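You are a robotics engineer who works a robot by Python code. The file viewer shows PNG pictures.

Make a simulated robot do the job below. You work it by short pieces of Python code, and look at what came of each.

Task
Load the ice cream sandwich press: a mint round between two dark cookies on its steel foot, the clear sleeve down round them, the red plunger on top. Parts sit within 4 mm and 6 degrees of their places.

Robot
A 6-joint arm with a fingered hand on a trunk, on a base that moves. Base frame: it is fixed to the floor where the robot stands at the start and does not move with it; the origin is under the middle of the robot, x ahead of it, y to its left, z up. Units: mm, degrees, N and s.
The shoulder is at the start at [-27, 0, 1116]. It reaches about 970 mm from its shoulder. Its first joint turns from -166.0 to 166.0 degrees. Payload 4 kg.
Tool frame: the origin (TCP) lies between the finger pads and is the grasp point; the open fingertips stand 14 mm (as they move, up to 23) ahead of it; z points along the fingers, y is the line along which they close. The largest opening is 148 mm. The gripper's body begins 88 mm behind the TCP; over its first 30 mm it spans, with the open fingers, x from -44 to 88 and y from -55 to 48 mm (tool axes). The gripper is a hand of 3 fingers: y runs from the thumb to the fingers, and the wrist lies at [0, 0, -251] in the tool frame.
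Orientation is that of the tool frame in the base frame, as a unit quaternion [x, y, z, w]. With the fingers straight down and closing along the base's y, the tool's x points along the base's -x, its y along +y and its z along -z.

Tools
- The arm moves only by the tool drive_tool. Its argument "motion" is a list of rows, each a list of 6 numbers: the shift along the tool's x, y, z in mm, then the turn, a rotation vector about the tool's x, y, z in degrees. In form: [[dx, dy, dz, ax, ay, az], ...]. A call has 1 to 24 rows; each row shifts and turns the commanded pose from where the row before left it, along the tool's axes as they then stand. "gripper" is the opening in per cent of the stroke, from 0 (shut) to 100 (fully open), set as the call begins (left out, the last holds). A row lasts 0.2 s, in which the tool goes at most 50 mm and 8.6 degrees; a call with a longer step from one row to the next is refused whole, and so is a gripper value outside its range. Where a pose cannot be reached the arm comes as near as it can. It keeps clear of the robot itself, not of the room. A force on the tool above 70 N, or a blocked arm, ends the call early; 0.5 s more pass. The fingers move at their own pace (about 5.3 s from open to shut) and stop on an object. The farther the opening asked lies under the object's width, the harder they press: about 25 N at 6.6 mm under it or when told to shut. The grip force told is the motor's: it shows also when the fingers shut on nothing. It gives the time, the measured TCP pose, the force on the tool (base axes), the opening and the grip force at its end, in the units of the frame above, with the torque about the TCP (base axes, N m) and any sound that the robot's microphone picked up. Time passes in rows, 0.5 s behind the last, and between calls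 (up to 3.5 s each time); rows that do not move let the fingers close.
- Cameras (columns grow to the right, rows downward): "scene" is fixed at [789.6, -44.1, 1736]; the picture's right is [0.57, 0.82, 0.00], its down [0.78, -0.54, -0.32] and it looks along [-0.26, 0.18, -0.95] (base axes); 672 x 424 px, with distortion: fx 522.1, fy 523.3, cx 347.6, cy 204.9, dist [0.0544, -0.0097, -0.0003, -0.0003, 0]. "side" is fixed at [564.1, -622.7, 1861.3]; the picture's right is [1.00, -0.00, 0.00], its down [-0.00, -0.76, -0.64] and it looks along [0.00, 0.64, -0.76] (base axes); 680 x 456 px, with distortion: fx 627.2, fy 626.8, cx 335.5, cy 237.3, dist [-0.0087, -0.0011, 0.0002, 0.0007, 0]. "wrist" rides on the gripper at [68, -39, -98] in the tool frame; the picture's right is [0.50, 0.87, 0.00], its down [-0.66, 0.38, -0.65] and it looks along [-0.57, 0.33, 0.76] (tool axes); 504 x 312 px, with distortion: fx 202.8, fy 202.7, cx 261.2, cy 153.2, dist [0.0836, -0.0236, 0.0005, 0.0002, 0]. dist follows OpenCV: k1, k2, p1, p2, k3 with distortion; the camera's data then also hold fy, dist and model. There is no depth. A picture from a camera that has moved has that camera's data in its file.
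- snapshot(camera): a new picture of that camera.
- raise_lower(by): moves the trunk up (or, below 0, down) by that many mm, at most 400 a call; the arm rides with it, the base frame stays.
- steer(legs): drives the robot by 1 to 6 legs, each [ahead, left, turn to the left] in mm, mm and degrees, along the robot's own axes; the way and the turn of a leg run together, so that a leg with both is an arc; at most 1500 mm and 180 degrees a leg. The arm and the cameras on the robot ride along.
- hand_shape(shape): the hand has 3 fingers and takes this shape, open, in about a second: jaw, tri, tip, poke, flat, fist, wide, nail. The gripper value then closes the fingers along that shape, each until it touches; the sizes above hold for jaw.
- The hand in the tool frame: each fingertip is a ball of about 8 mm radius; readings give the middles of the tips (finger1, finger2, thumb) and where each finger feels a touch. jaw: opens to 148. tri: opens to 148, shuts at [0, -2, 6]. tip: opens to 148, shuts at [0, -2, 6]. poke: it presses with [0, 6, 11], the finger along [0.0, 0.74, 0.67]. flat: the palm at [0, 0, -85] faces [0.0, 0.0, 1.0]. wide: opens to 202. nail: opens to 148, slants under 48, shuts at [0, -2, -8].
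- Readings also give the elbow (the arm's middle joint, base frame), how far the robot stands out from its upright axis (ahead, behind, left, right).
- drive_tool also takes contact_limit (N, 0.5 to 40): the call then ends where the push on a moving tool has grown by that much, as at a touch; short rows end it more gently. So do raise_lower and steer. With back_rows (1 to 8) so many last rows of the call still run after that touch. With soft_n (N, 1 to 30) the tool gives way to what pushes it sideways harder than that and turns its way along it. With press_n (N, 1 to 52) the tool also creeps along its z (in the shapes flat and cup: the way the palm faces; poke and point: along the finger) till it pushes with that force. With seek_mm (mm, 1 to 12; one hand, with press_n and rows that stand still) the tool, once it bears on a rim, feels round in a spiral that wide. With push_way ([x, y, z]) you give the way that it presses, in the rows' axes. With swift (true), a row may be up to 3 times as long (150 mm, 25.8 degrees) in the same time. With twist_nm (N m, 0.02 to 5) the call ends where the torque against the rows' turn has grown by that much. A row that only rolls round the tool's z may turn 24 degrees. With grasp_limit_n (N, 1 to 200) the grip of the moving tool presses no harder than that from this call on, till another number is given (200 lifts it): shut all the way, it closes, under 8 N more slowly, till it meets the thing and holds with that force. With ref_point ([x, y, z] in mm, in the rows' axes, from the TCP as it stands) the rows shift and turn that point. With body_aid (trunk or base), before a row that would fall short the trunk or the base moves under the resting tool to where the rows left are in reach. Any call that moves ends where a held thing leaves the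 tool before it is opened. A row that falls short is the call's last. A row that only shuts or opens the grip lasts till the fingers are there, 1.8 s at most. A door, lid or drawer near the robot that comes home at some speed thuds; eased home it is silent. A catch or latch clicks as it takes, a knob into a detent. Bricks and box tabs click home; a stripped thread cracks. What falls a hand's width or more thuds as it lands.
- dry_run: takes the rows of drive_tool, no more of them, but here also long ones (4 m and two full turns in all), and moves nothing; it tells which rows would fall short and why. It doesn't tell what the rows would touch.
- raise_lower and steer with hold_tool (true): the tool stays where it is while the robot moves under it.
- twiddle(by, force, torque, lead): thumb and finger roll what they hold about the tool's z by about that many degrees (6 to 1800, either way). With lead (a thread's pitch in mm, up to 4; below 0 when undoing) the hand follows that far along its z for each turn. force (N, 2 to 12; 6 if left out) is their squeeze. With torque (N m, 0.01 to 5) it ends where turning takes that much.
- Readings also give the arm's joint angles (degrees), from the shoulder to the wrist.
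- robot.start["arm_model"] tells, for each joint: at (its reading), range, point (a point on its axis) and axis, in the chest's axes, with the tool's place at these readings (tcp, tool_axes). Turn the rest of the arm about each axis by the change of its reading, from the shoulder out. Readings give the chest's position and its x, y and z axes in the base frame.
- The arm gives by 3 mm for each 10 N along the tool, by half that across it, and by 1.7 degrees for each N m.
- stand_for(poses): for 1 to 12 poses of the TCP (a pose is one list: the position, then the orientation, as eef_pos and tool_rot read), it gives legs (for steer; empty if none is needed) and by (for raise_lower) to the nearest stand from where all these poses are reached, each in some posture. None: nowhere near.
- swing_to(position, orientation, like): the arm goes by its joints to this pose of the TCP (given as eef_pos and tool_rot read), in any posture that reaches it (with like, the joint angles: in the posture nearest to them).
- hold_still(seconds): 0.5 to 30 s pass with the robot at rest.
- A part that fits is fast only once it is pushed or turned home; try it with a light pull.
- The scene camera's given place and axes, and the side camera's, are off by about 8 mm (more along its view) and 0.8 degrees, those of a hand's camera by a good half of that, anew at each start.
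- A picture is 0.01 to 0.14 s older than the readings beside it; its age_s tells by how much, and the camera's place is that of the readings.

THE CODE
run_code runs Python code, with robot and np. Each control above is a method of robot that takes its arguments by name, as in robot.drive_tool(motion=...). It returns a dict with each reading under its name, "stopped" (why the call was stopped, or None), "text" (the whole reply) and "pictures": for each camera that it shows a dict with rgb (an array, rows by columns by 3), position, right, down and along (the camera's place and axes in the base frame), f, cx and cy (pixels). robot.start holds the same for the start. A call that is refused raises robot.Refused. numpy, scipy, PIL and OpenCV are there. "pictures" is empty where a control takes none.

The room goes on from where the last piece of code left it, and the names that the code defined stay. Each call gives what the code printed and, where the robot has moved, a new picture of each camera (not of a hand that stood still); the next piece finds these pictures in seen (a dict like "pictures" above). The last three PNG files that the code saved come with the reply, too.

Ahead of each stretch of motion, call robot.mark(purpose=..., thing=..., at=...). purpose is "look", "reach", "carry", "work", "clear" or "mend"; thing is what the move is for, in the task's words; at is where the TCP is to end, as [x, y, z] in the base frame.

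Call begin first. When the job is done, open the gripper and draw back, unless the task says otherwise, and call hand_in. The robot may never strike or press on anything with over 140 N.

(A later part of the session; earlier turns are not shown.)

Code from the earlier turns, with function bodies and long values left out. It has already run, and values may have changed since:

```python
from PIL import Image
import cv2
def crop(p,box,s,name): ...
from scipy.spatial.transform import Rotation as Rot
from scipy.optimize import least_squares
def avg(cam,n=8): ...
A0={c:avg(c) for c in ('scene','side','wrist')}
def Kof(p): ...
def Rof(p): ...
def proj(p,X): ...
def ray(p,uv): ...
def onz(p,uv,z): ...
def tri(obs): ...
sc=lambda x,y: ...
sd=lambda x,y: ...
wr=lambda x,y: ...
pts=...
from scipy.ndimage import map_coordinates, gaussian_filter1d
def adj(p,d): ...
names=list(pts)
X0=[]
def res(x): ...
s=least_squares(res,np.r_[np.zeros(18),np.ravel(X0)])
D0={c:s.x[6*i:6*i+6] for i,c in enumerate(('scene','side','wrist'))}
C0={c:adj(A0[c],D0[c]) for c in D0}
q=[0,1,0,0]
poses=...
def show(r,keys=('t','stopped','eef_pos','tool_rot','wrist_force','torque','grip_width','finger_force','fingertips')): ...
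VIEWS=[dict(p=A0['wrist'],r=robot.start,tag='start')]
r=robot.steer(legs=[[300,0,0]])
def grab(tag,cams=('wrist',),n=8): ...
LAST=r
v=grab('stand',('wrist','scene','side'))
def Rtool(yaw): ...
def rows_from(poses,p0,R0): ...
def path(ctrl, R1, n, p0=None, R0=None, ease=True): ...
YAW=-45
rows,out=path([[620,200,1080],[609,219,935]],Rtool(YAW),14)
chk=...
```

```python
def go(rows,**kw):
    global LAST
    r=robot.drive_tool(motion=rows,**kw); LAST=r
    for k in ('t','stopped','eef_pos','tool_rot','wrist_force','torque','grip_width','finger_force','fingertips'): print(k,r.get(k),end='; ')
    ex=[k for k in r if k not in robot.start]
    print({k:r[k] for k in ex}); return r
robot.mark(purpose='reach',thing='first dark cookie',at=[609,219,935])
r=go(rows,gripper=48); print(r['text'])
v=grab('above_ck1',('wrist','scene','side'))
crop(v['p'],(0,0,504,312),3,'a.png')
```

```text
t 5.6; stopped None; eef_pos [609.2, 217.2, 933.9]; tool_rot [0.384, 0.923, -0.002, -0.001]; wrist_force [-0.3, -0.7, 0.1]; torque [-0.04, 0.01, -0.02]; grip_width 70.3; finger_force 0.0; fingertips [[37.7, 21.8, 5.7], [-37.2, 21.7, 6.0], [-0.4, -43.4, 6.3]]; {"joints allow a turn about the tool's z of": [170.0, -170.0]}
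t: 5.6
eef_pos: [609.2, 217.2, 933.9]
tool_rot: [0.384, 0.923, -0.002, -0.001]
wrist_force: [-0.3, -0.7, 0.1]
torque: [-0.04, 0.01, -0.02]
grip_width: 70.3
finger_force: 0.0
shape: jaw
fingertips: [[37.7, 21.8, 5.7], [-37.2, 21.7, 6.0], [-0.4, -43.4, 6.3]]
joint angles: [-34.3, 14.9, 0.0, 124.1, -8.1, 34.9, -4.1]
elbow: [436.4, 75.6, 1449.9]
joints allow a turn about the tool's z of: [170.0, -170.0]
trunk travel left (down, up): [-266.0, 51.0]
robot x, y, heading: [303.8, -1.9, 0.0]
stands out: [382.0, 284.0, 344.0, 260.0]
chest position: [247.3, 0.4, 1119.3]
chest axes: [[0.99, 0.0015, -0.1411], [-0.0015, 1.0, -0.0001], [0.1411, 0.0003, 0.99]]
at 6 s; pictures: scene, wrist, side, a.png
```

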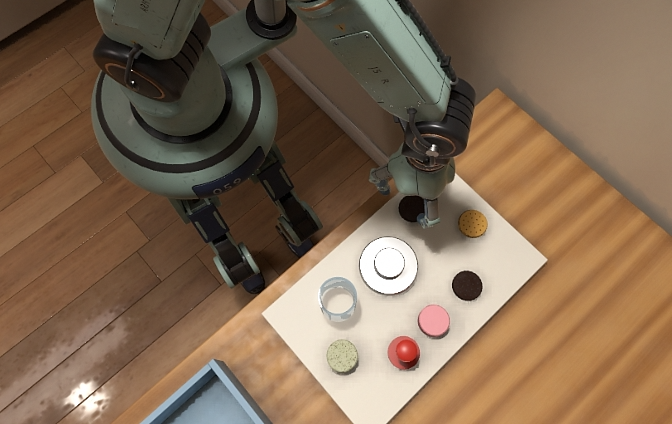

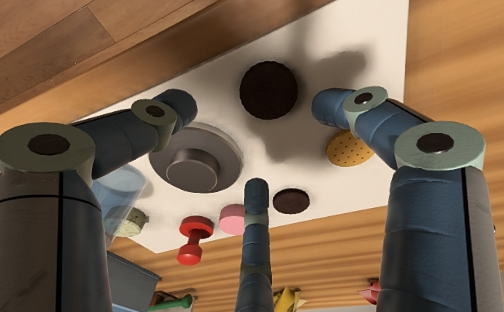

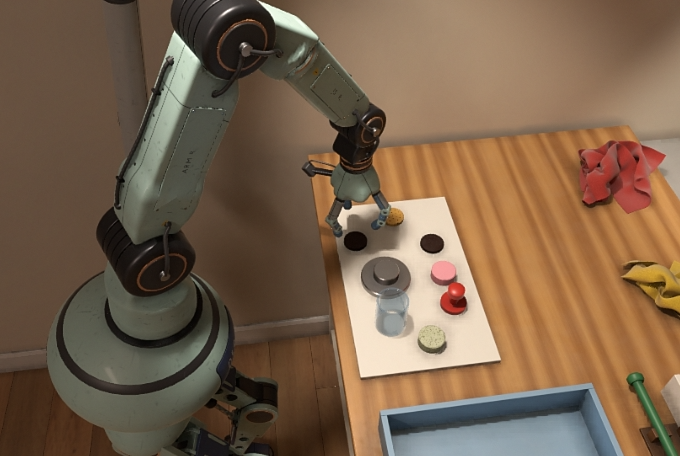

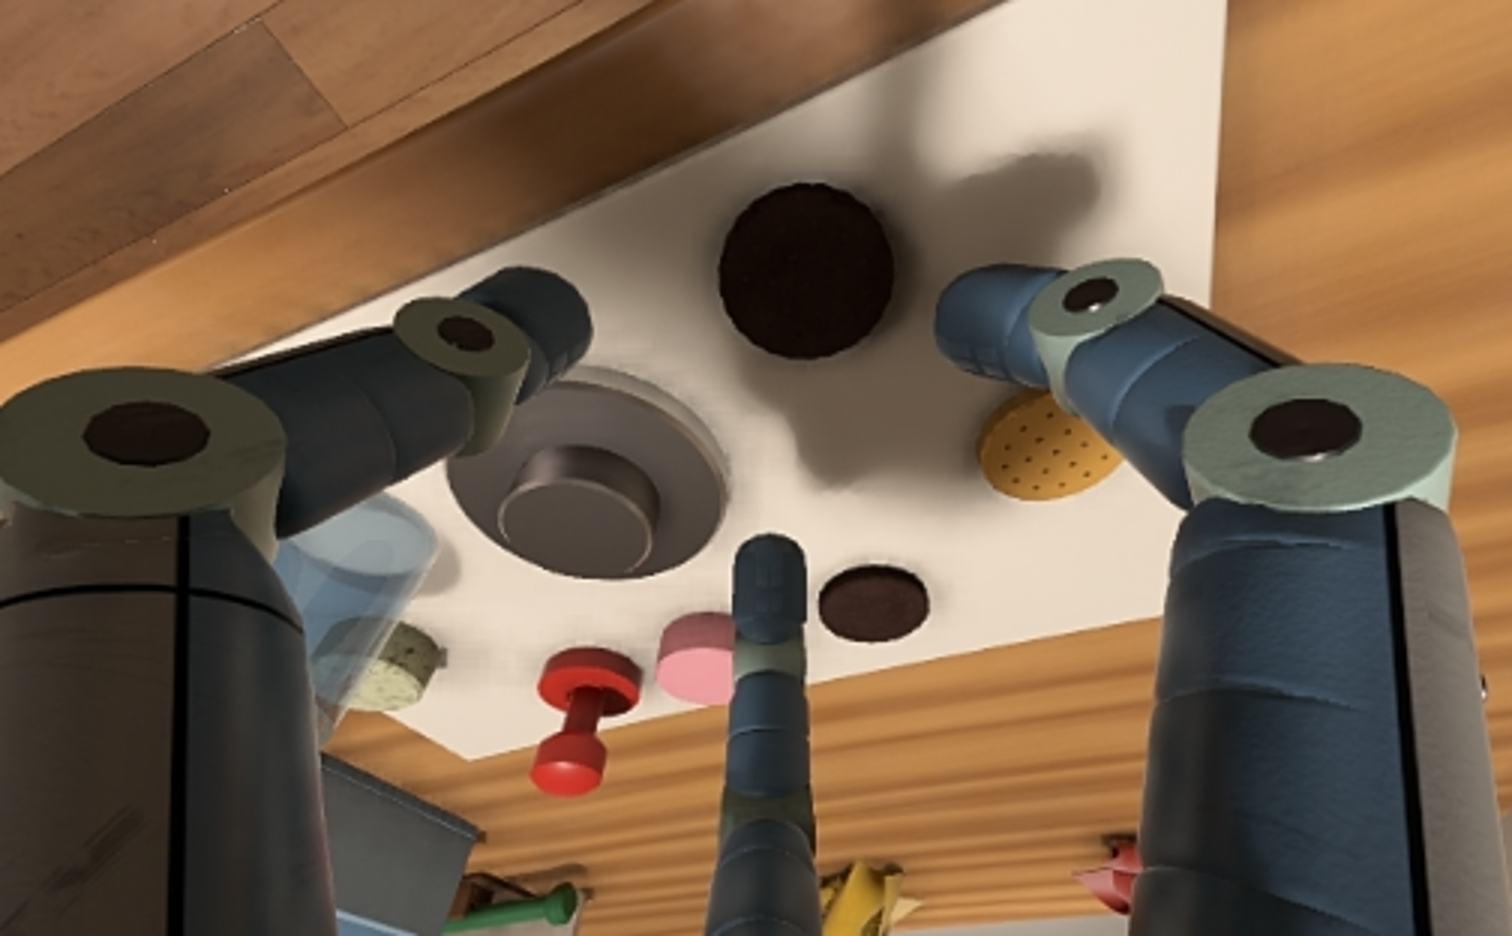

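```python
w1=lambda x,y:np.array([185+x/5-.5,y/5-.5]); w2=lambda x,y:np.array([x/3-.5,y/3-.5])
obsP=[]
for k in names:
    for c,u in zip(('scene','side',0),pts[k]):
        if u is not None: obsP.append((k,c,u))
s4=lambda x,y:np.array([250+x/4-.5,145+y/4-.5])
obsP=[o for o in obsP if not(o[1]=='scene' and o[0] in('c1','c2','c3'))]+[('c1','scene',s4(755,49)),('c2','scene',s4(1190,459)),('c3','scene',s4(47,676))]
obsP+=[('ck2',1,w1(699,771)),('crk',1,w1(971,720)),('foot',1,w1(722,526)),('pink',1,w1(532,739)),('mint',1,w1(239,493)),('c4',1,w1(38,668)),('c2',1,w1(854,921))]
obsP+=[('ck1',2,w2(807,275)),('ck2',2,w2(875,607)),('foot',2,w2(576,527)),('c4',2,w2(470,760))]
nm=[n for n in names if n!='knob']; obsP=[o for o in obsP if o[0]!='knob']
def camof(c,x):
    if c=='scene': return adj(A0[c],x[0:6])
    if c=='side': return adj(A0[c],x[6:12])
    return adj(VIEWS[c]['p'],x[12:18])
PRI=np.array([5,5,8,.5,.5,.5]*2+[2.7,2.7,4.5,.3,.3,.3])
def res(x):
    cams={c:camof(c,x) for c in('scene','side',0,1,2)}
    X=dict(zip(nm,x[18:].reshape(-1,3))); r=[]
    for k,c,u in obsP: r+=list((proj(cams[c],X[k])[0]-u)/0.4)
    r+=list(x[:18]/PRI)
    r+=[(X['c1'][2]-X[k][2])/.1 for k in('c2','c3','c4')]+[(X['ck1'][2]-X['ck2'][2])/.1,(X['pink'][2]-X['mint'][2])/.1]
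    return np.array(r)
s=least_squares(res,np.r_[np.zeros(18),np.ravel([X0[names.index(k)] for k in nm])])
print(s.cost,s.x[:18].reshape(3,6).round(2))
for k,X in zip(nm,s.x[18:].reshape(-1,3)): print(k,X.round(1))
for o,e in zip(obsP,s.fun.reshape(-1)[:2*len(obsP)].reshape(-1,2)):
    if abs(e).max()>1: print(o[:2],(e*.4).round(1))
XP=s.x.copy()
```

```text
13.486772989081743 [[ 2.18 -4.64  4.17 -0.39 -0.37  0.05]
 [ 3.01 -0.99 -7.63 -0.48 -0.04  0.04]
 [ 4.05  1.16  5.78  0.34 -0.01 -0.08]]
ck1 [612.4 228.4 862.1]
ck2 [773.5 220.3 862.1]
crk [694.7 297.  862.5]
foot [670.8 131.8 884.6]
pink [786.6 136.8 875.4]
mint [746.7 -15.8 875.4]
c1 [560.5 328.7 855. ]
c2 [816.7 362.8 855. ]
c3 [615.  -86.7 855. ]
c4 [871.5 -52.8 855. ]
('c4', 2) [-0.1 -0.5]
at 6 s; pictures: none, as the robot has not moved
```

```python
G=dict(zb=855.,h_ck=7.3,r_ck=25.5,h_ic=20.5,r_ic=26.,r_b=51.,h_b=9.,r_p=26.,h_p=29.6,r_so=31.5,h_s=73.,r_pl=26.,h_pl=8.,r_pt=25.)
for k,X in zip(nm,XP[18:].reshape(-1,3)): G[k+'_x'],G[k+'_y']=X[:2]
G['slv_x'],G['slv_y']=673.5,26.; G['plg_x'],G['plg_y']=799.,68.
for i,c in enumerate(('scene','side','wrist')):
    for j in range(6): G[f'{c}{j}']=XP[6*i+j]
def cam(c,G):
    if c in('scene','side'): return adj(A0[c],[G[f'{c}{j}'] for j in range(6)])
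    if isinstance(c,tuple): return adj(VIEWS[c[0]][c[1]],[G[f'{c[1]}{j}'] for j in range(6)])
    q=adj(VIEWS[c]['p'],[G[f'wrist{j}'] for j in range(6)])
    return adj(q,[G.get(f'v{c}_{j}',0.) for j in range(6)])
def cyl(o,G):
    zb=G['zb']
    if o in('ck1','ck2','crk'): return G[o+'_x'],G[o+'_y'],G['r_ck'],zb,zb+G['h_ck']
    if o in('pink','mint'): return G[o+'_x'],G[o+'_y'],G['r_ic'],zb,zb+G['h_ic']
    if o=='base': return G['foot_x'],G['foot_y'],G['r_b'],zb,zb+G['h_b']
    if o=='ped': return G['foot_x'],G['foot_y'],G['r_p'],zb+G['h_b'],zb+G['h_p']
    if o=='slv': return G['slv_x'],G['slv_y'],G['r_so'],zb,zb+G['h_s']
    if o=='plg': return G['plg_x'],G['plg_y'],G['r_pl'],zb,zb+G['h_pl']
def circ(x,y,r,z,th): return np.c_[x+r*np.cos(th),y+r*np.sin(th),np.zeros_like(th)+z]
from PIL import ImageDraw
def overlay(p,curves,box,s,name,dots=None,gain=1.):
    a=np.asarray(p['rgb'],float); a=255*(a/255)**(1/gain)
    im=Image.fromarray(np.clip(a,0,255).astype(np.uint8)).crop(box); im=im.resize((im.width*s,im.height*s),Image.BICUBIC); d=ImageDraw.Draw(im)
    T=lambda uv:(uv+.5-np.array(box[:2]))*s
    for c in curves:
        for u in T(proj(p,c)): d.rectangle([u[0]-.5,u[1]-.5,u[0]+.5,u[1]+.5],fill=(0,255,0))
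    if dots is not None:
        for u in T(dots): d.ellipse([u[0]-1.5,u[1]-1.5,u[0]+1.5,u[1]+1.5],fill=(255,0,255))
    im.save(name)
TH=np.linspace(0,2*np.pi,60,endpoint=False)
def curves(G,objs=('ck1','ck2','crk','pink','mint','base','ped','slv','plg')):
    o=[]
    for k in objs:
        x,y,r,z0,z1=cyl(k,G); o+=[circ(x,y,r,z0,TH),circ(x,y,r,z1,TH)]
    return o
overlay(cam(2,G),curves(G),(90,50,390,275),5,'a.png')
overlay(cam(1,G),curves(G),(205,40,415,175),7,'b.png')
overlay(cam('side',G),curves(G),(335,200,480,360),8,'c.png')
```

```text
at 6 s; pictures: a.png, b.png, c.png
```

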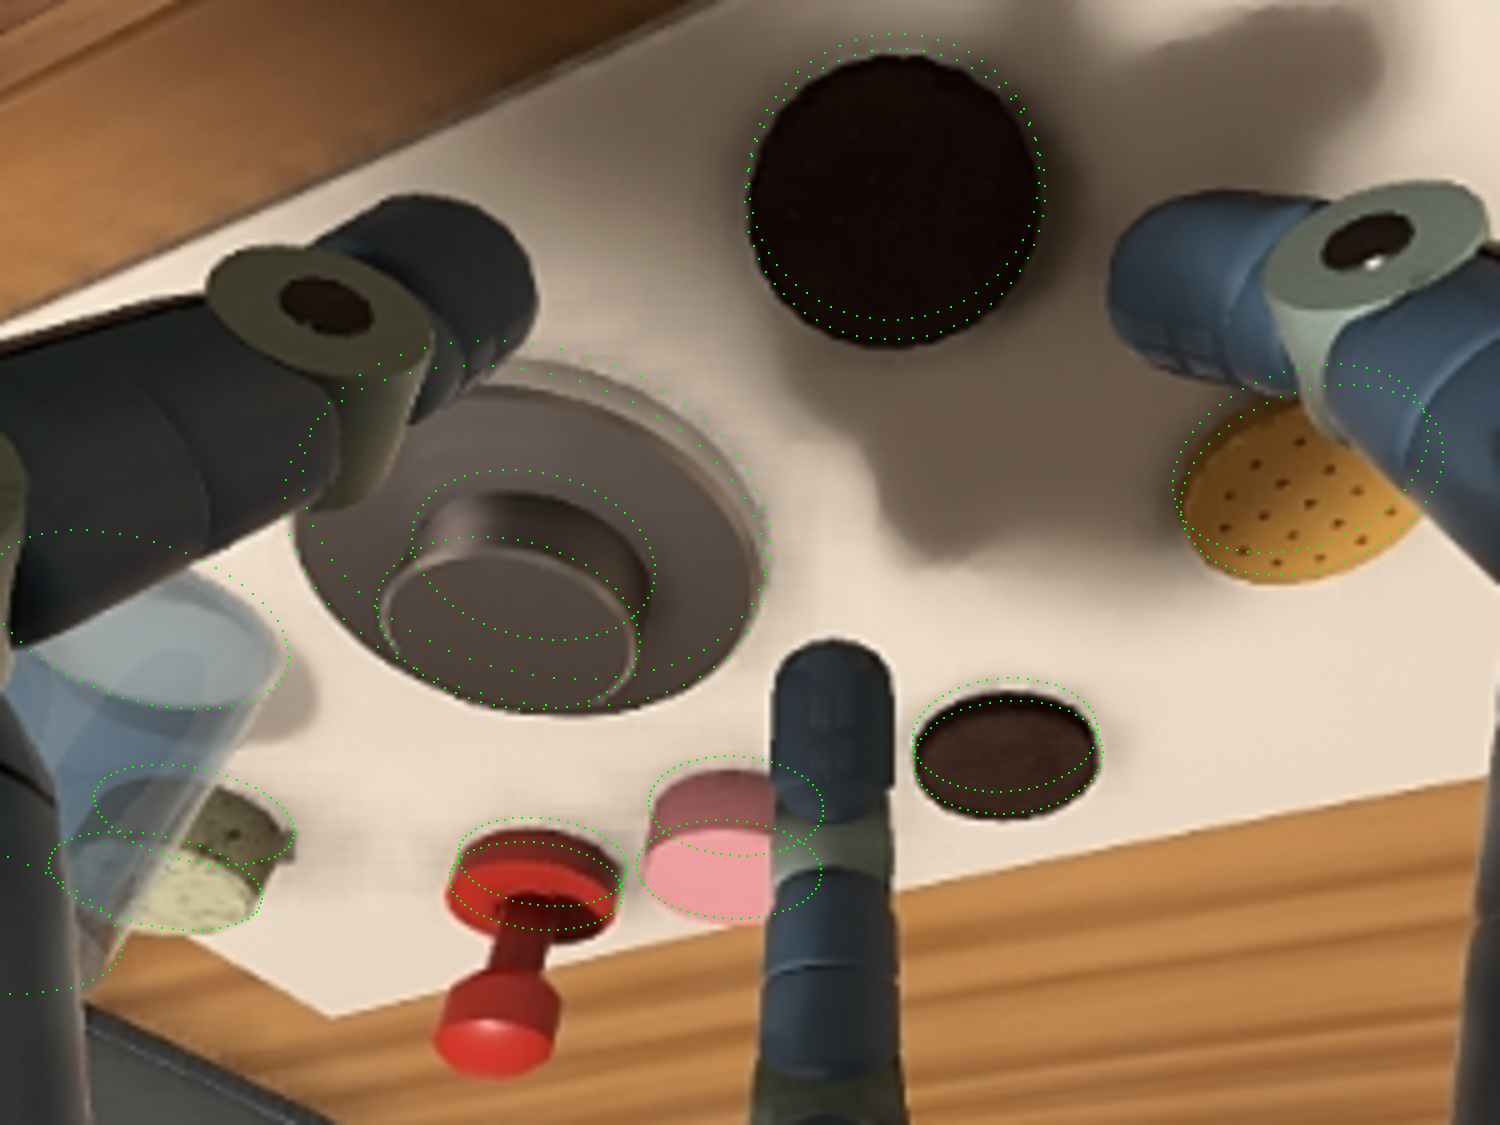

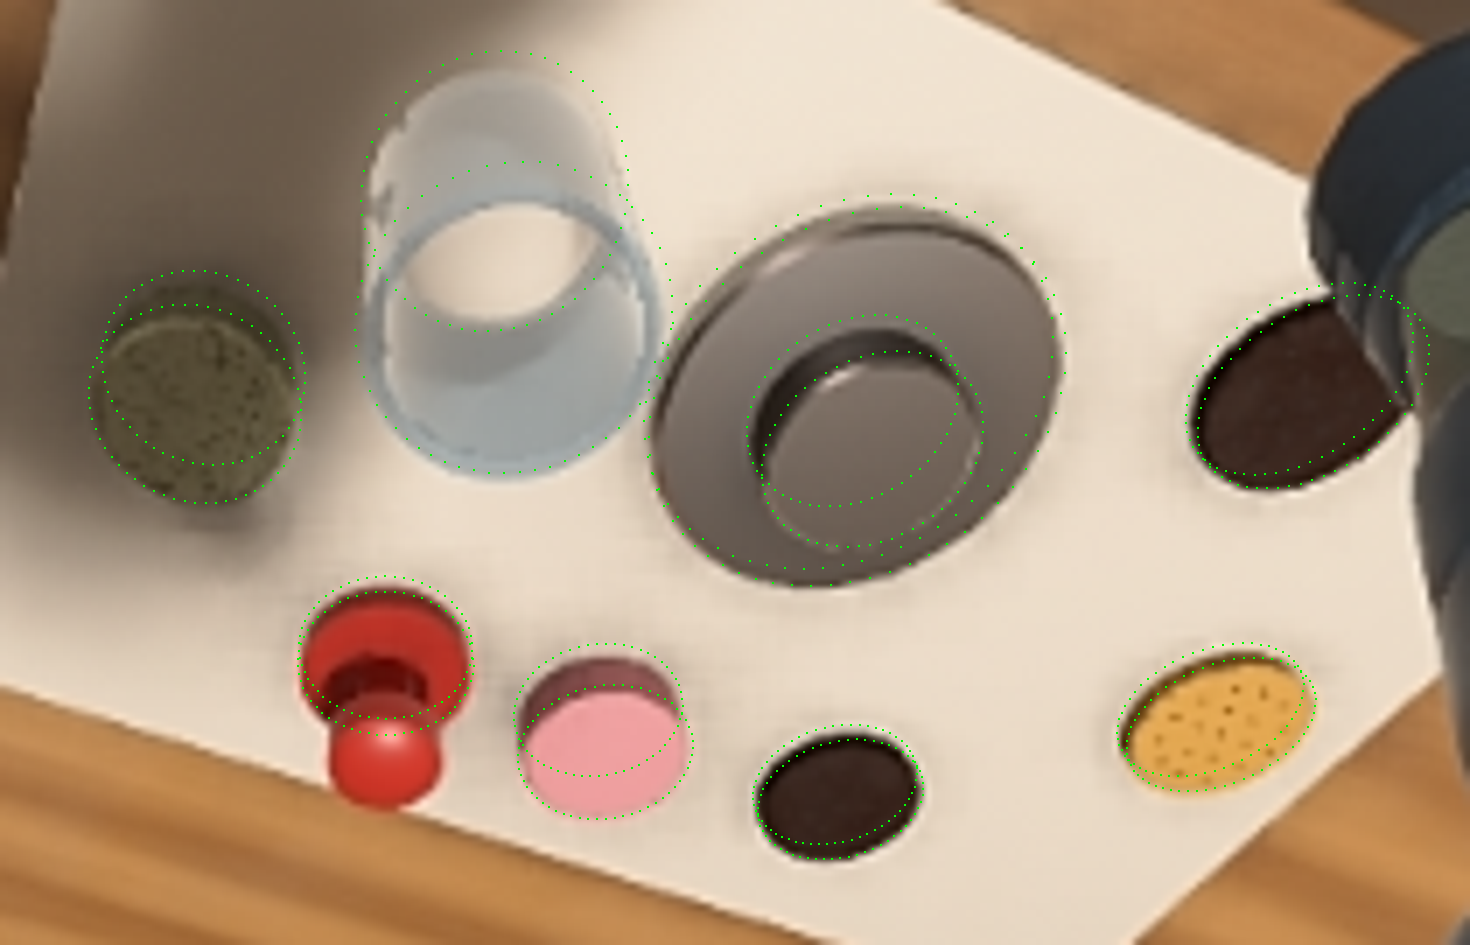

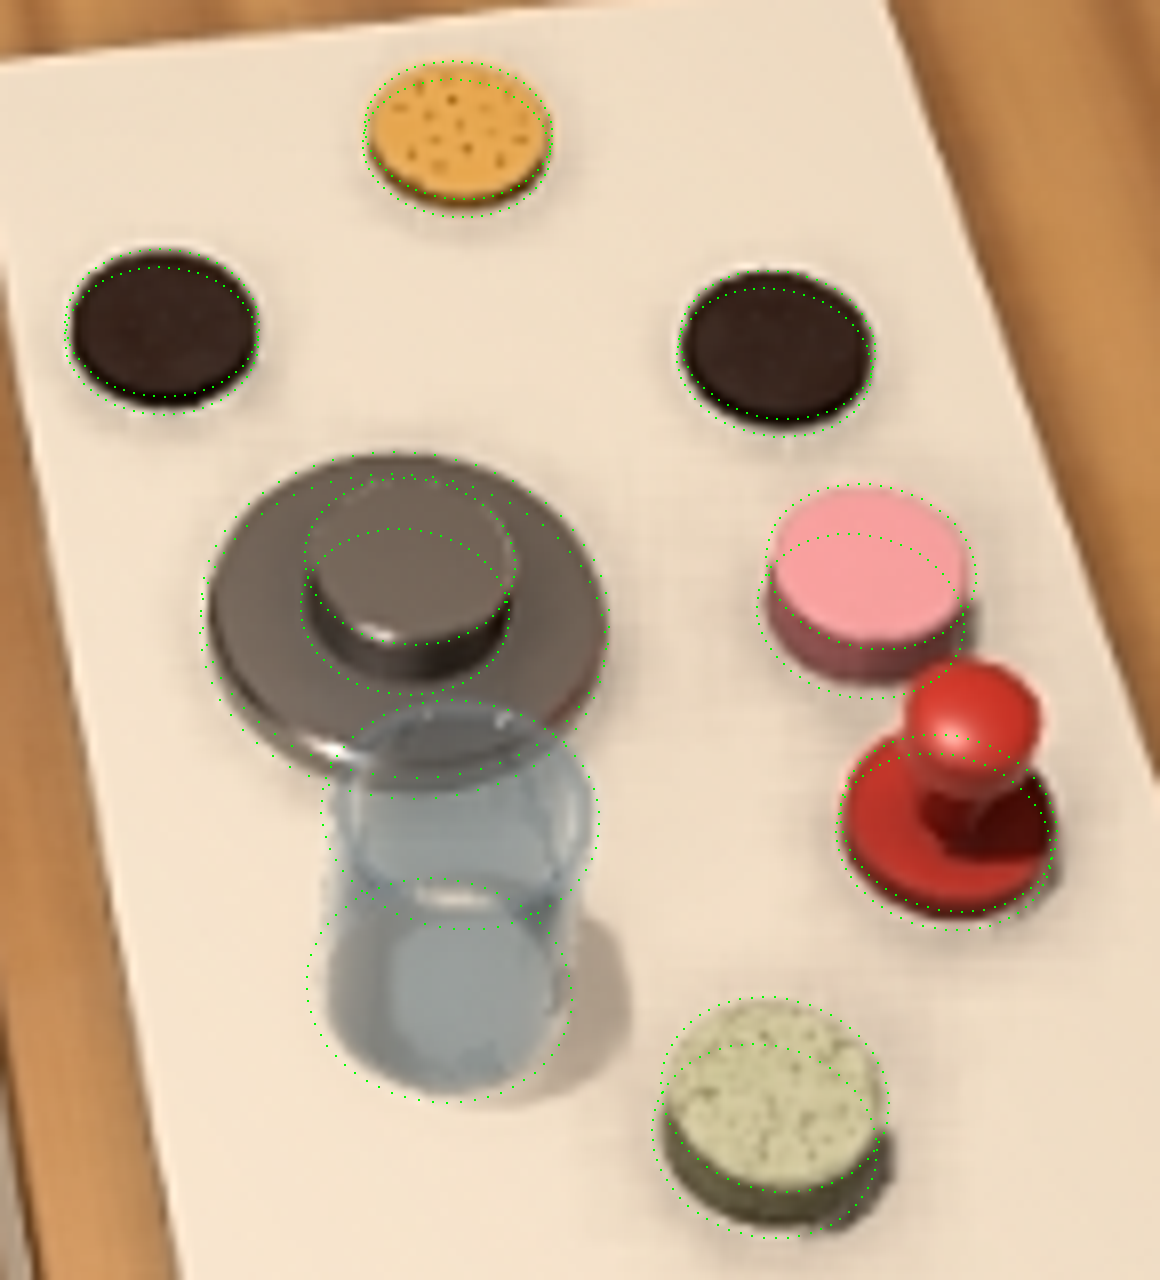

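```python
def find_edges(p,uv,nrm,w=3.,mincon=12,lin=False):
    a=np.asarray(p['rgb'],float); t=np.arange(-w-2,w+2.01,.1)
    out=[];ok=[];cols=[]
    H,W=a.shape[:2]
    for u,n in zip(uv,nrm):
        Q=u+t[:,None]*n
        if Q.min()<1 or Q[:,0].max()>W-2 or Q[:,1].max()>H-2: out.append(u);ok.append(False);cols.append(np.zeros(6));continue
        pr=np.stack([map_coordinates(a[...,k],[Q[:,1],Q[:,0]],order=1) for k in range(3)],1)
        g=np.linalg.norm(gaussian_filter1d(pr,5,axis=0,order=1),axis=1)*10
        m=np.abs(t)<=w; i=np.argmax(g*m)
        out.append(Q[i]); ok.append(g[i]>mincon and abs(t[i])<w-.15); cols.append(np.r_[pr[max(i-18,0)],pr[min(i+18,len(t)-1)]])
    return np.array(out),np.array(ok),np.array(cols)
def circ_pn(p,x,y,r,z,th):
    uv=proj(p,circ(x,y,r,z,th)); tg=proj(p,circ(x,y,r,z,th+1e-3))-uv; o=proj(p,circ(x,y,r+.1,z,th))-uv
    n=np.c_[tg[:,1],-tg[:,0]]; n/=np.linalg.norm(n,axis=1)[:,None]; n*=np.sign((n*o).sum(1))[:,None]; return uv,n
def circ_res(p,x,y,r,z,E,dirs=None):
    X=onz(p,E,z); th=np.arctan2(X[:,1]-y,X[:,0]-x); uv,n=circ_pn(p,x,y,r,z,th); return ((E-uv)*n).sum(1)
def facing(p,x,y,r,th):
    d=p['position'][:2]-np.c_[x+r*np.cos(th),y+r*np.sin(th)]; return (d[:,0]*np.cos(th)+d[:,1]*np.sin(th))/np.linalg.norm(d,axis=1)
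def hullmask(p,x,y,r,z0,z1,dil=2):
    m=np.zeros(p['rgb'].shape[:2],np.uint8); h=cv2.convexHull(np.round(proj(p,np.r_[circ(x,y,r,z0,TH),circ(x,y,r,z1,TH)])).astype(np.int32)); cv2.fillConvexPoly(m,h,1)
    return cv2.dilate(m,np.ones((2*dil+1,)*2,np.uint8))>0
def polymask(polys,s=3):
    m=np.zeros((312,504),np.uint8)
    for q in polys: cv2.fillPoly(m,[np.round(np.array(q)/s).astype(np.int32)],1)
    return cv2.dilate(m,np.ones((7,7),np.uint8))>0
M_open=polymask([[(0,100),(25,60),(60,40),(100,45),(118,70),(98,110),(85,180),(115,312),(0,312)],[(244,208),(270,208),(278,312),(233,312)],[(388,65),(410,38),(445,42),(475,65),(504,120),(504,312),(375,312),(412,160),(402,105)]],1)
M_70=polymask([[(0,380),(200,365),(400,300),(500,262),(570,275),(598,330),(520,410),(480,460),(290,540),(330,936),(0,936)],[(730,530),(808,530),(825,936),(700,936)],[(930,320),(970,262),(1150,255),(1300,355),(1460,400),(1512,936),(1115,936),(1175,510),(1050,400),(950,370)]])
VIEWS[0]['mask']=M_open;VIEWS[1]['mask']=M_open;VIEWS[2]['mask']=M_70
def inmask(m,uv):
    i=np.round(uv).astype(int); o=(i[:,0]<0)|(i[:,1]<0)|(i[:,0]>=m.shape[1])|(i[:,1]>=m.shape[0]); i[o]=0; return o|m[i[:,1],i[:,0]]
USE={'scene':['ck1','ck2','crk','pink','mint','base','plg'],'side':['ck1','ck2','crk','pink','mint','base','plg'],0:['ck1','crk','pink','mint','base'],1:['ck1','ck2','crk','pink','base','plg'],2:['ck1','ck2','crk','pink','base','plg']}
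GONE={}
def collect(G,w):
    E=[];Ls=[]
    for c,objs in USE.items():
        p=cam(c,G); m=np.zeros(p['rgb'].shape[:2],bool) if isinstance(c,str) else VIEWS[c]['mask'].copy()
        m|=hullmask(p,*cyl('slv',G)); m|=hullmask(p,G['plg_x'],G['plg_y'],16,G['zb']+32,G['zb']+54); m|=hullmask(p,G['plg_x'],G['plg_y'],9,G['zb']+8,G['zb']+54)
        for o in objs:
            x,y,r,z0,z1=cyl(o,G); mm=m|hullmask(p,*cyl('ped',G)) if o=='base' else m
            per=np.linalg.norm(np.diff(proj(p,circ(x,y,r,z1,TH)),axis=0),axis=1).sum(); th=np.linspace(0,2*np.pi,int(per/2),endpoint=False)
            f=facing(p,x,y,r,th)
            for lv,sel in ((1,f<-.02),(0,f>.02)):
                if lv==0 and o in('base',): continue
                if lv==0 and o in('mint','pink','plg') and c in('scene','side'): continue
                if o in('pink',) and lv==1: sel=np.abs(f+0.)>-1; sel=(f<-.02)|(f>.6)
                uv,n=circ_pn(p,x,y,r,(z0,z1)[lv],th[sel]); k=~inmask(mm,uv)
                if k.sum()<3: continue
                e,ok,_=find_edges(p,uv[k],n[k],w,8)
                if ok.sum()>2: E.append((c,o,lv,e[ok]))
        for o in('ck1','ck2','crk','pink','mint','base','plg'): m|=hullmask(p,*cyl(o,G),3)
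        for a,b in(('c1','c2'),('c2','c4'),('c4','c3'),('c3','c1')):
            Xa=np.array([G[a+'_x'],G[a+'_y'],G['zb']]);Xb=np.array([G[b+'_x'],G[b+'_y'],G['zb']]); t=np.linspace(.03,.97,30)[:,None]
            X=Xa+(Xb-Xa)*t; Y=(X-p['position'])@Rof(p).T; X=X[(Y[:,2]>20)&(np.hypot(Y[:,0],Y[:,1])<1.3*Y[:,2])]
            if len(X)<3: continue
            uv=proj(p,X); tg=proj(p,X+(Xb-Xa)*1e-3)-uv; n=np.c_[tg[:,1],-tg[:,0]]; n/=np.linalg.norm(n,axis=1)[:,None]; k=~inmask(m,uv)
            if k.sum()<3: continue
            e,ok,_=find_edges(p,uv[k],n[k],w,15)
            if ok.sum()>2: Ls.append((c,a,b,e[ok]))
    return E,Ls
EXTRA=[]
def fit(G,E,Ls,fixed=('r_p','h_p','r_so','h_s','r_pt','slv_x','slv_y')):
    keys=[k for k in G if k not in fixed]
    def res(x,detail=False):
        g=dict(G); g.update(zip(keys,x)); cams={c:cam(c,g) for c in USE}; r=[]
        for c,o,lv,e in E:
            x_,y_,rr,z0,z1=cyl(o,g); q=circ_res(cams[c],x_,y_,rr,(z0,z1)[lv],e)-g['b_'+(c if isinstance(c,str) else 'wrist')]*(o in('ck1','ck2','base','plg') or lv==0)
            r.append(q)
        for c,a,b,e in Ls:
            p=cams[c]; N=np.cross(np.array([g[a+'_x'],g[a+'_y'],g['zb']])-p['position'],np.array([g[b+'_x'],g[b+'_y'],g['zb']])-p['position']); N/=np.linalg.norm(N)
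            r.append(ray(p,e)@N*p['f'])
        if detail: return r
        r=np.concatenate(r)/.5; r=np.sign(r)*np.sqrt(np.log1p((r/.7)**2))*.7
        pr=[g[f'{c}{j}']/PRI[6*i+j] for i,c in enumerate(('scene','side','wrist')) for j in range(6)]
        pr+=[g[k]/(.3 if int(k[-1])<3 else .06) for k in g if k[0]=='v']+[g[k]/.3 for k in g if k.startswith('b_')]
        for f in EXTRA: pr+=list(f(g))
        return np.r_[r,pr]
    s=least_squares(res,[G[k] for k in keys],x_scale='jac',max_nfev=25)
    g=dict(G); g.update(zip(keys,s.x)); sd_=dict(zip(keys,np.sqrt(np.diag(np.linalg.pinv(s.jac.T@s.jac)))))
    return g,sd_,res(s.x,True)
G.update(r_ck=24.5,r_ic=24.5,r_b=50.,r_pl=25.,h_ck=6.5,h_ic=19.,b_scene=0.,b_side=0.,b_wrist=0.,r_so=30.)
for c in range(3):
    for j in range(6): G[f'v{c}_{j}']=0.
import time;t0=time.time()
for w in(4,2,1.5):
    E,Ls=collect(G,w); G,SD,R=fit(G,E,Ls)
print(time.time()-t0)
print({k:(round(float(G[k]),2),round(float(SD.get(k,0)),2)) for k in G})
for e,q in zip(E+Ls,R):
    if abs(np.median(q))>.25 or q.std()>.4: print(e[:3],len(q),np.median(q).round(2),q.std().round(2))
dots=lambda c:np.concatenate([e[3] for e in E+Ls if e[0]==c])
overlay(cam(2,G),curves(G),(90,50,390,275),5,'a.png',dots(2))
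overlay(cam(1,G),curves(G),(205,40,415,175),7,'b.png',dots(1))
overlay(cam('side',G),curves(G),(335,200,480,360),8,'c.png',dots('side'))
```

```text
41.85514807701111
{'zb': (857.98, 2.93), 'h_ck': (7.68, 0.27), 'r_ck': (24.82, 0.11), 'h_ic': (20.27, 0.27), 'r_ic': (24.73, 0.11), 'r_b': (48.79, 0.25), 'h_b': (11.01, 0.41), 'r_p': (26.0, 0.0), 'h_p': (29.6, 0.0), 'r_so': (30.0, 0.0), 'h_s': (73.0, 0.0), 'r_pl': (25.27, 0.19), 'h_pl': (12.0, 0.45), 'r_pt': (25.0, 0.0), 'ck1_x': (612.21, 1.0), 'ck1_y': (227.79, 1.0), 'ck2_x': (772.91, 0.89), 'ck2_y': (219.9, 0.9), 'crk_x': (694.16, 1.0), 'crk_y': (296.25, 1.03), 'foot_x': (670.64, 0.89), 'foot_y': (131.7, 0.88), 'pink_x': (786.01, 0.84), 'pink_y': (137.04, 0.82), 'mint_x': (746.23, 0.89), 'mint_y': (-15.98, 0.76), 'c1_x': (558.75, 1.16), 'c1_y': (327.78, 1.21), 'c2_x': (816.01, 1.06), 'c2_y': (361.63, 1.18), 'c3_x': (613.99, 1.01), 'c3_y': (-87.54, 0.88), 'c4_x': (870.62, 0.95), 'c4_y': (-53.47, 0.75), 'slv_x': (673.5, 0.0), 'slv_y': (26.0, 0.0), 'plg_x': (798.18, 0.83), 'plg_y': (67.78, 0.78), 'scene0': (7.71, 2.89), 'scene1': (-0.34, 2.95), 'scene2': (2.01, 2.99), 'scene3': (-0.72, 0.18), 'scene4': (0.02, 0.18), 'scene5': (0.02, 0.13), 'side0': (1.99, 2.97), 'side1': (-3.53, 2.85), 'side2': (-6.97, 3.08), 'side3': (-0.42, 0.11), 'side4': (-0.06, 0.13), 'side5': (0.07, 0.13), 'wrist0': (3.62, 1.08), 'wrist1': (0.1, 2.02), 'wrist2': (4.16, 2.32), 'wrist3': (0.47, 0.07), 'wrist4': (-0.05, 0.09), 'wrist5': (-0.04, 0.11), 'b_scene': (-0.19, 0.07), 'b_side': (-0.22, 0.07), 'b_wrist': (-0.28, 0.06), 'v0_0': (-0.07, 0.29), 'v0_1': (0.11, 0.28), 'v0_2': (-0.05, 0.29), 'v0_3': (0.01, 0.04), 'v0_4': (0.01, 0.05), 'v0_5': (-0.0, 0.05), 'v1_0': (0.14, 0.29), 'v1_1': (-0.06, 0.29), 'v1_2': (-0.12, 0.27), 'v1_3': (0.01, 0.05), 'v1_4':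 (-0.03, 0.05), 'v1_5': (-0.01, 0.05), 'v2_0': (-0.02, 0.3), 'v2_1': (-0.05, 0.29), 'v2_2': (0.19, 0.28), 'v2_3': (0.0, 0.05), 'v2_4': (0.02, 0.05), 'v2_5': (0.01, 0.05)}
('side', 'ck2', 0) 15 -0.3 0.16
(0, 'c3', 'c1') 30 -0.29 0.13
(2, 'c4', 'c3') 7 0.38 0.03
at 6 s; pictures: a.png, b.png, c.png
```

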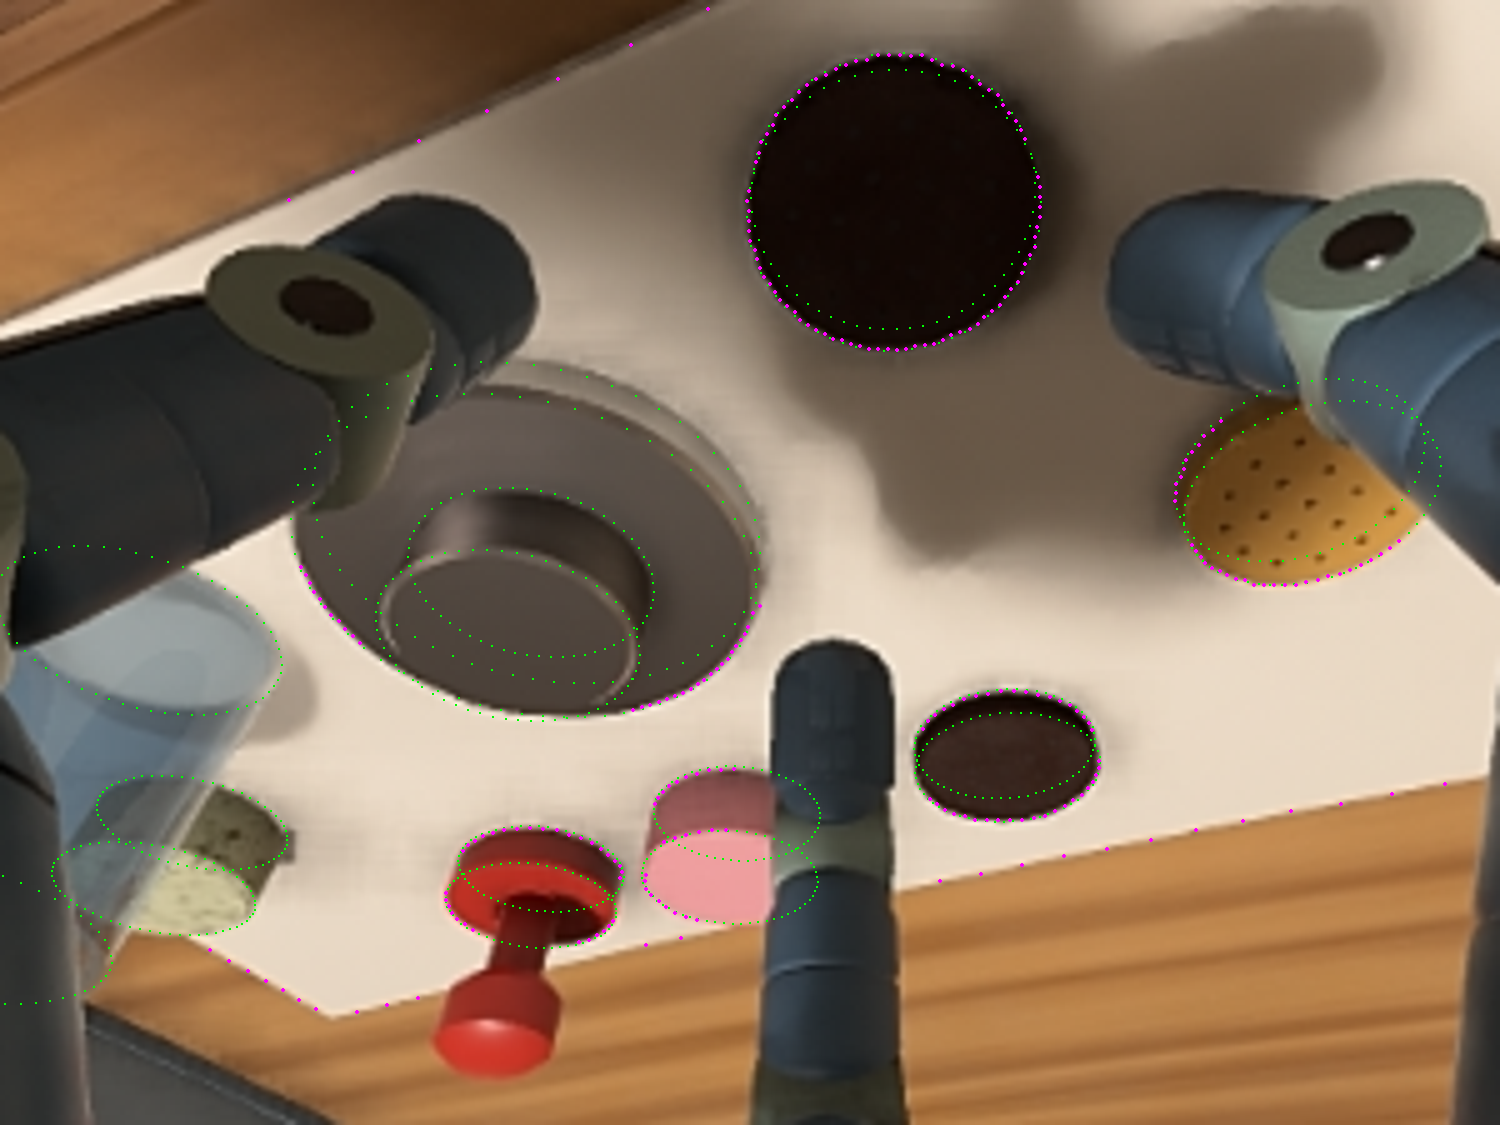

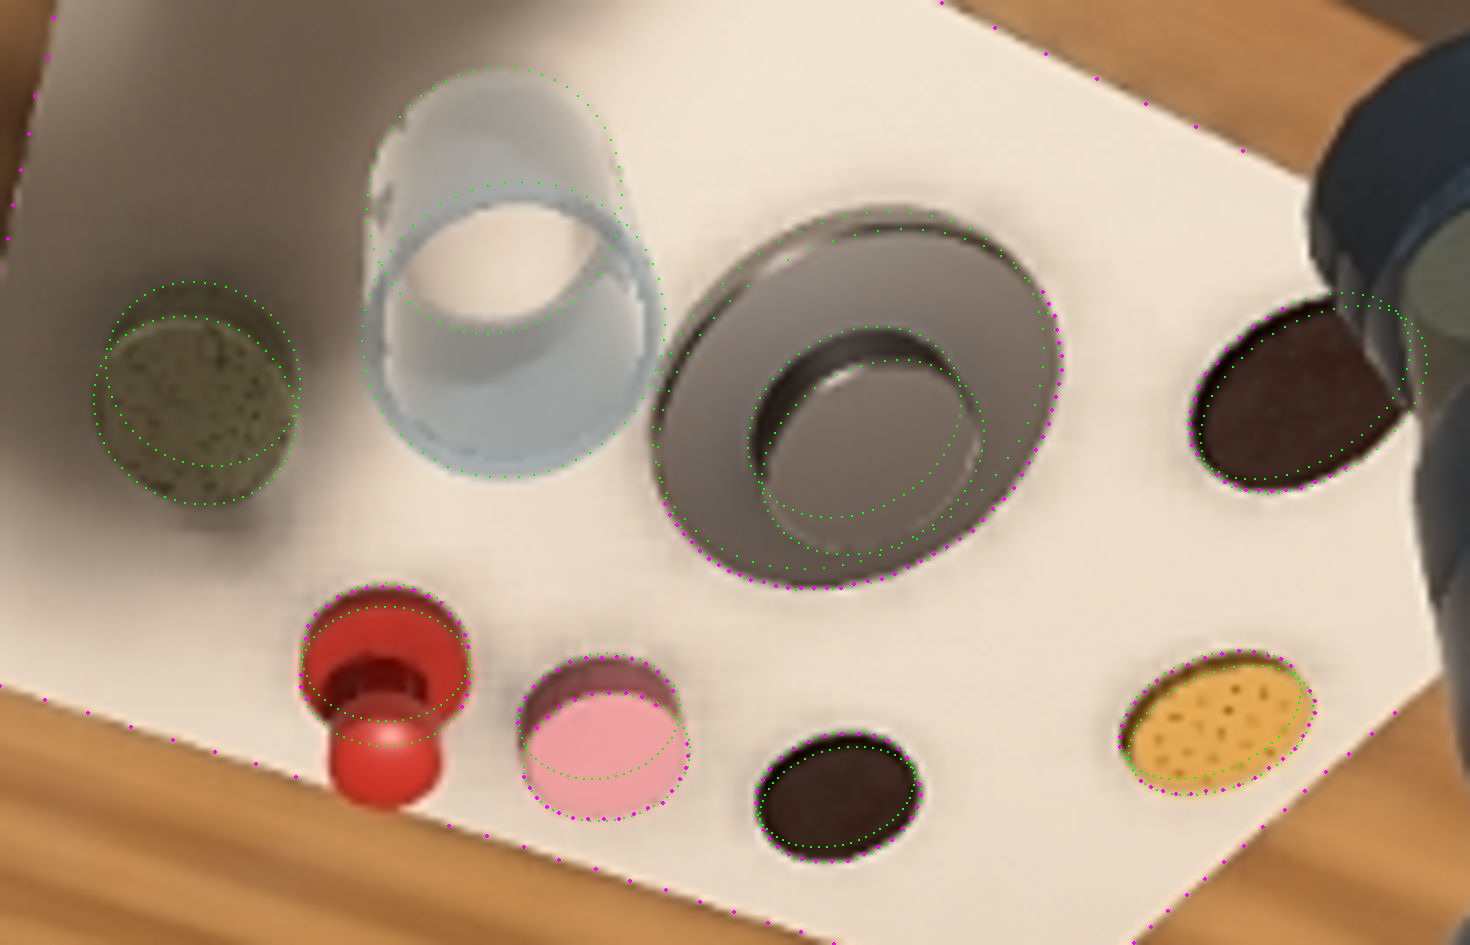

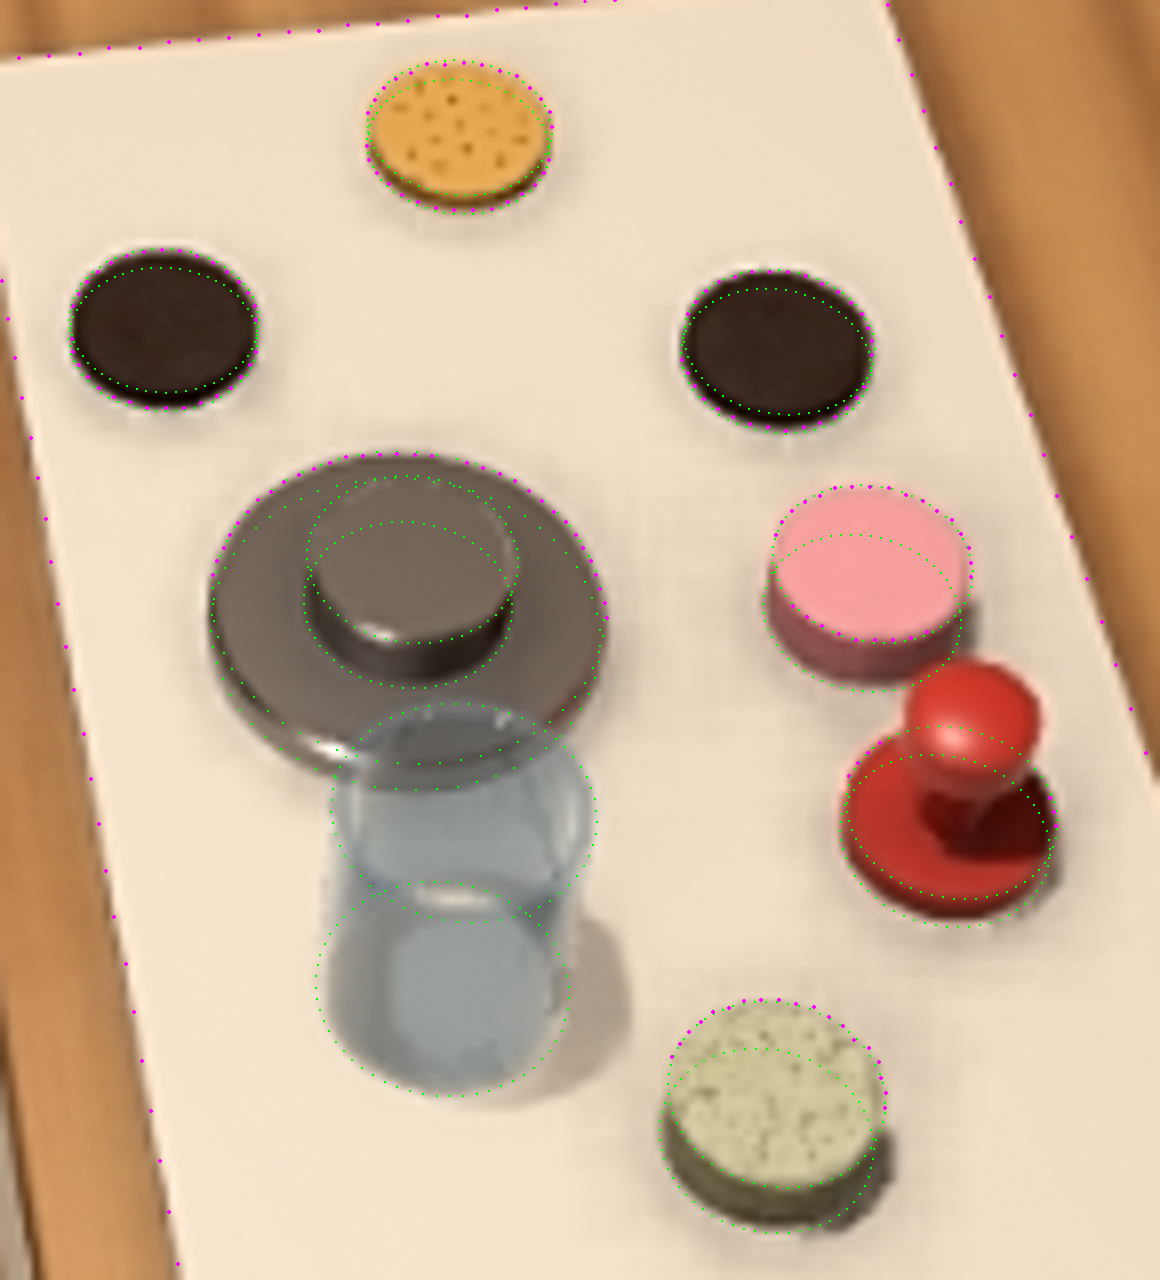

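```python
def mount(v):
    R=Rot.from_quat(v['r']['tool_rot']); return R.inv().apply(v['p']['position']-np.array(v['r']['eef_pos'])), R.inv()*Rot.from_matrix(Rof(v['p']).T)
robot.mark(purpose='reach',thing='first dark cookie',at=[612.2,227.8,873])
rows,_=path([[612.2,227.8,915],[612.2,227.8,882]],Rtool(YAW),5)
r=go(rows,gripper=43)
v=grab('at_ck1',('wrist','scene','side'))
for u in VIEWS: m=mount(u); print(u['tag'],m[0].round(2),np.degrees(m[1].as_rotvec()).round(2))
overlay(cam(3,G),curves(G),(90,50,390,275),5,'a.png',gain=1.5)
```

```text
t 6.9; stopped None; eef_pos [612.2, 230.3, 883.2]; tool_rot [0.384, 0.923, 0.002, 0.0]; wrist_force [0.2, -0.5, 0.7]; torque [0.01, -0.01, -0.04]; grip_width 63.3; finger_force 0.1; fingertips [[34.2, 20.2, 6.4], [-33.7, 20.0, 5.6], [-0.1, -40.3, 7.2]]; {"joints allow a turn about the tool's z of": [170.0, -170.0]}
start [ 68.18 -38.66 -98.  ] [-36.94 -21.44  57.49]
stand [ 67.75 -38.23 -97.4 ] [-36.93 -21.43  57.5 ]
above_ck1 [ 69.78 -38.42 -98.81] [-36.93 -21.35  57.29]
at_ck1 [ 68.12 -38.95 -98.14] [-36.93 -21.3   57.23]
at 7 s; pictures: scene, wrist, side, a.png
```

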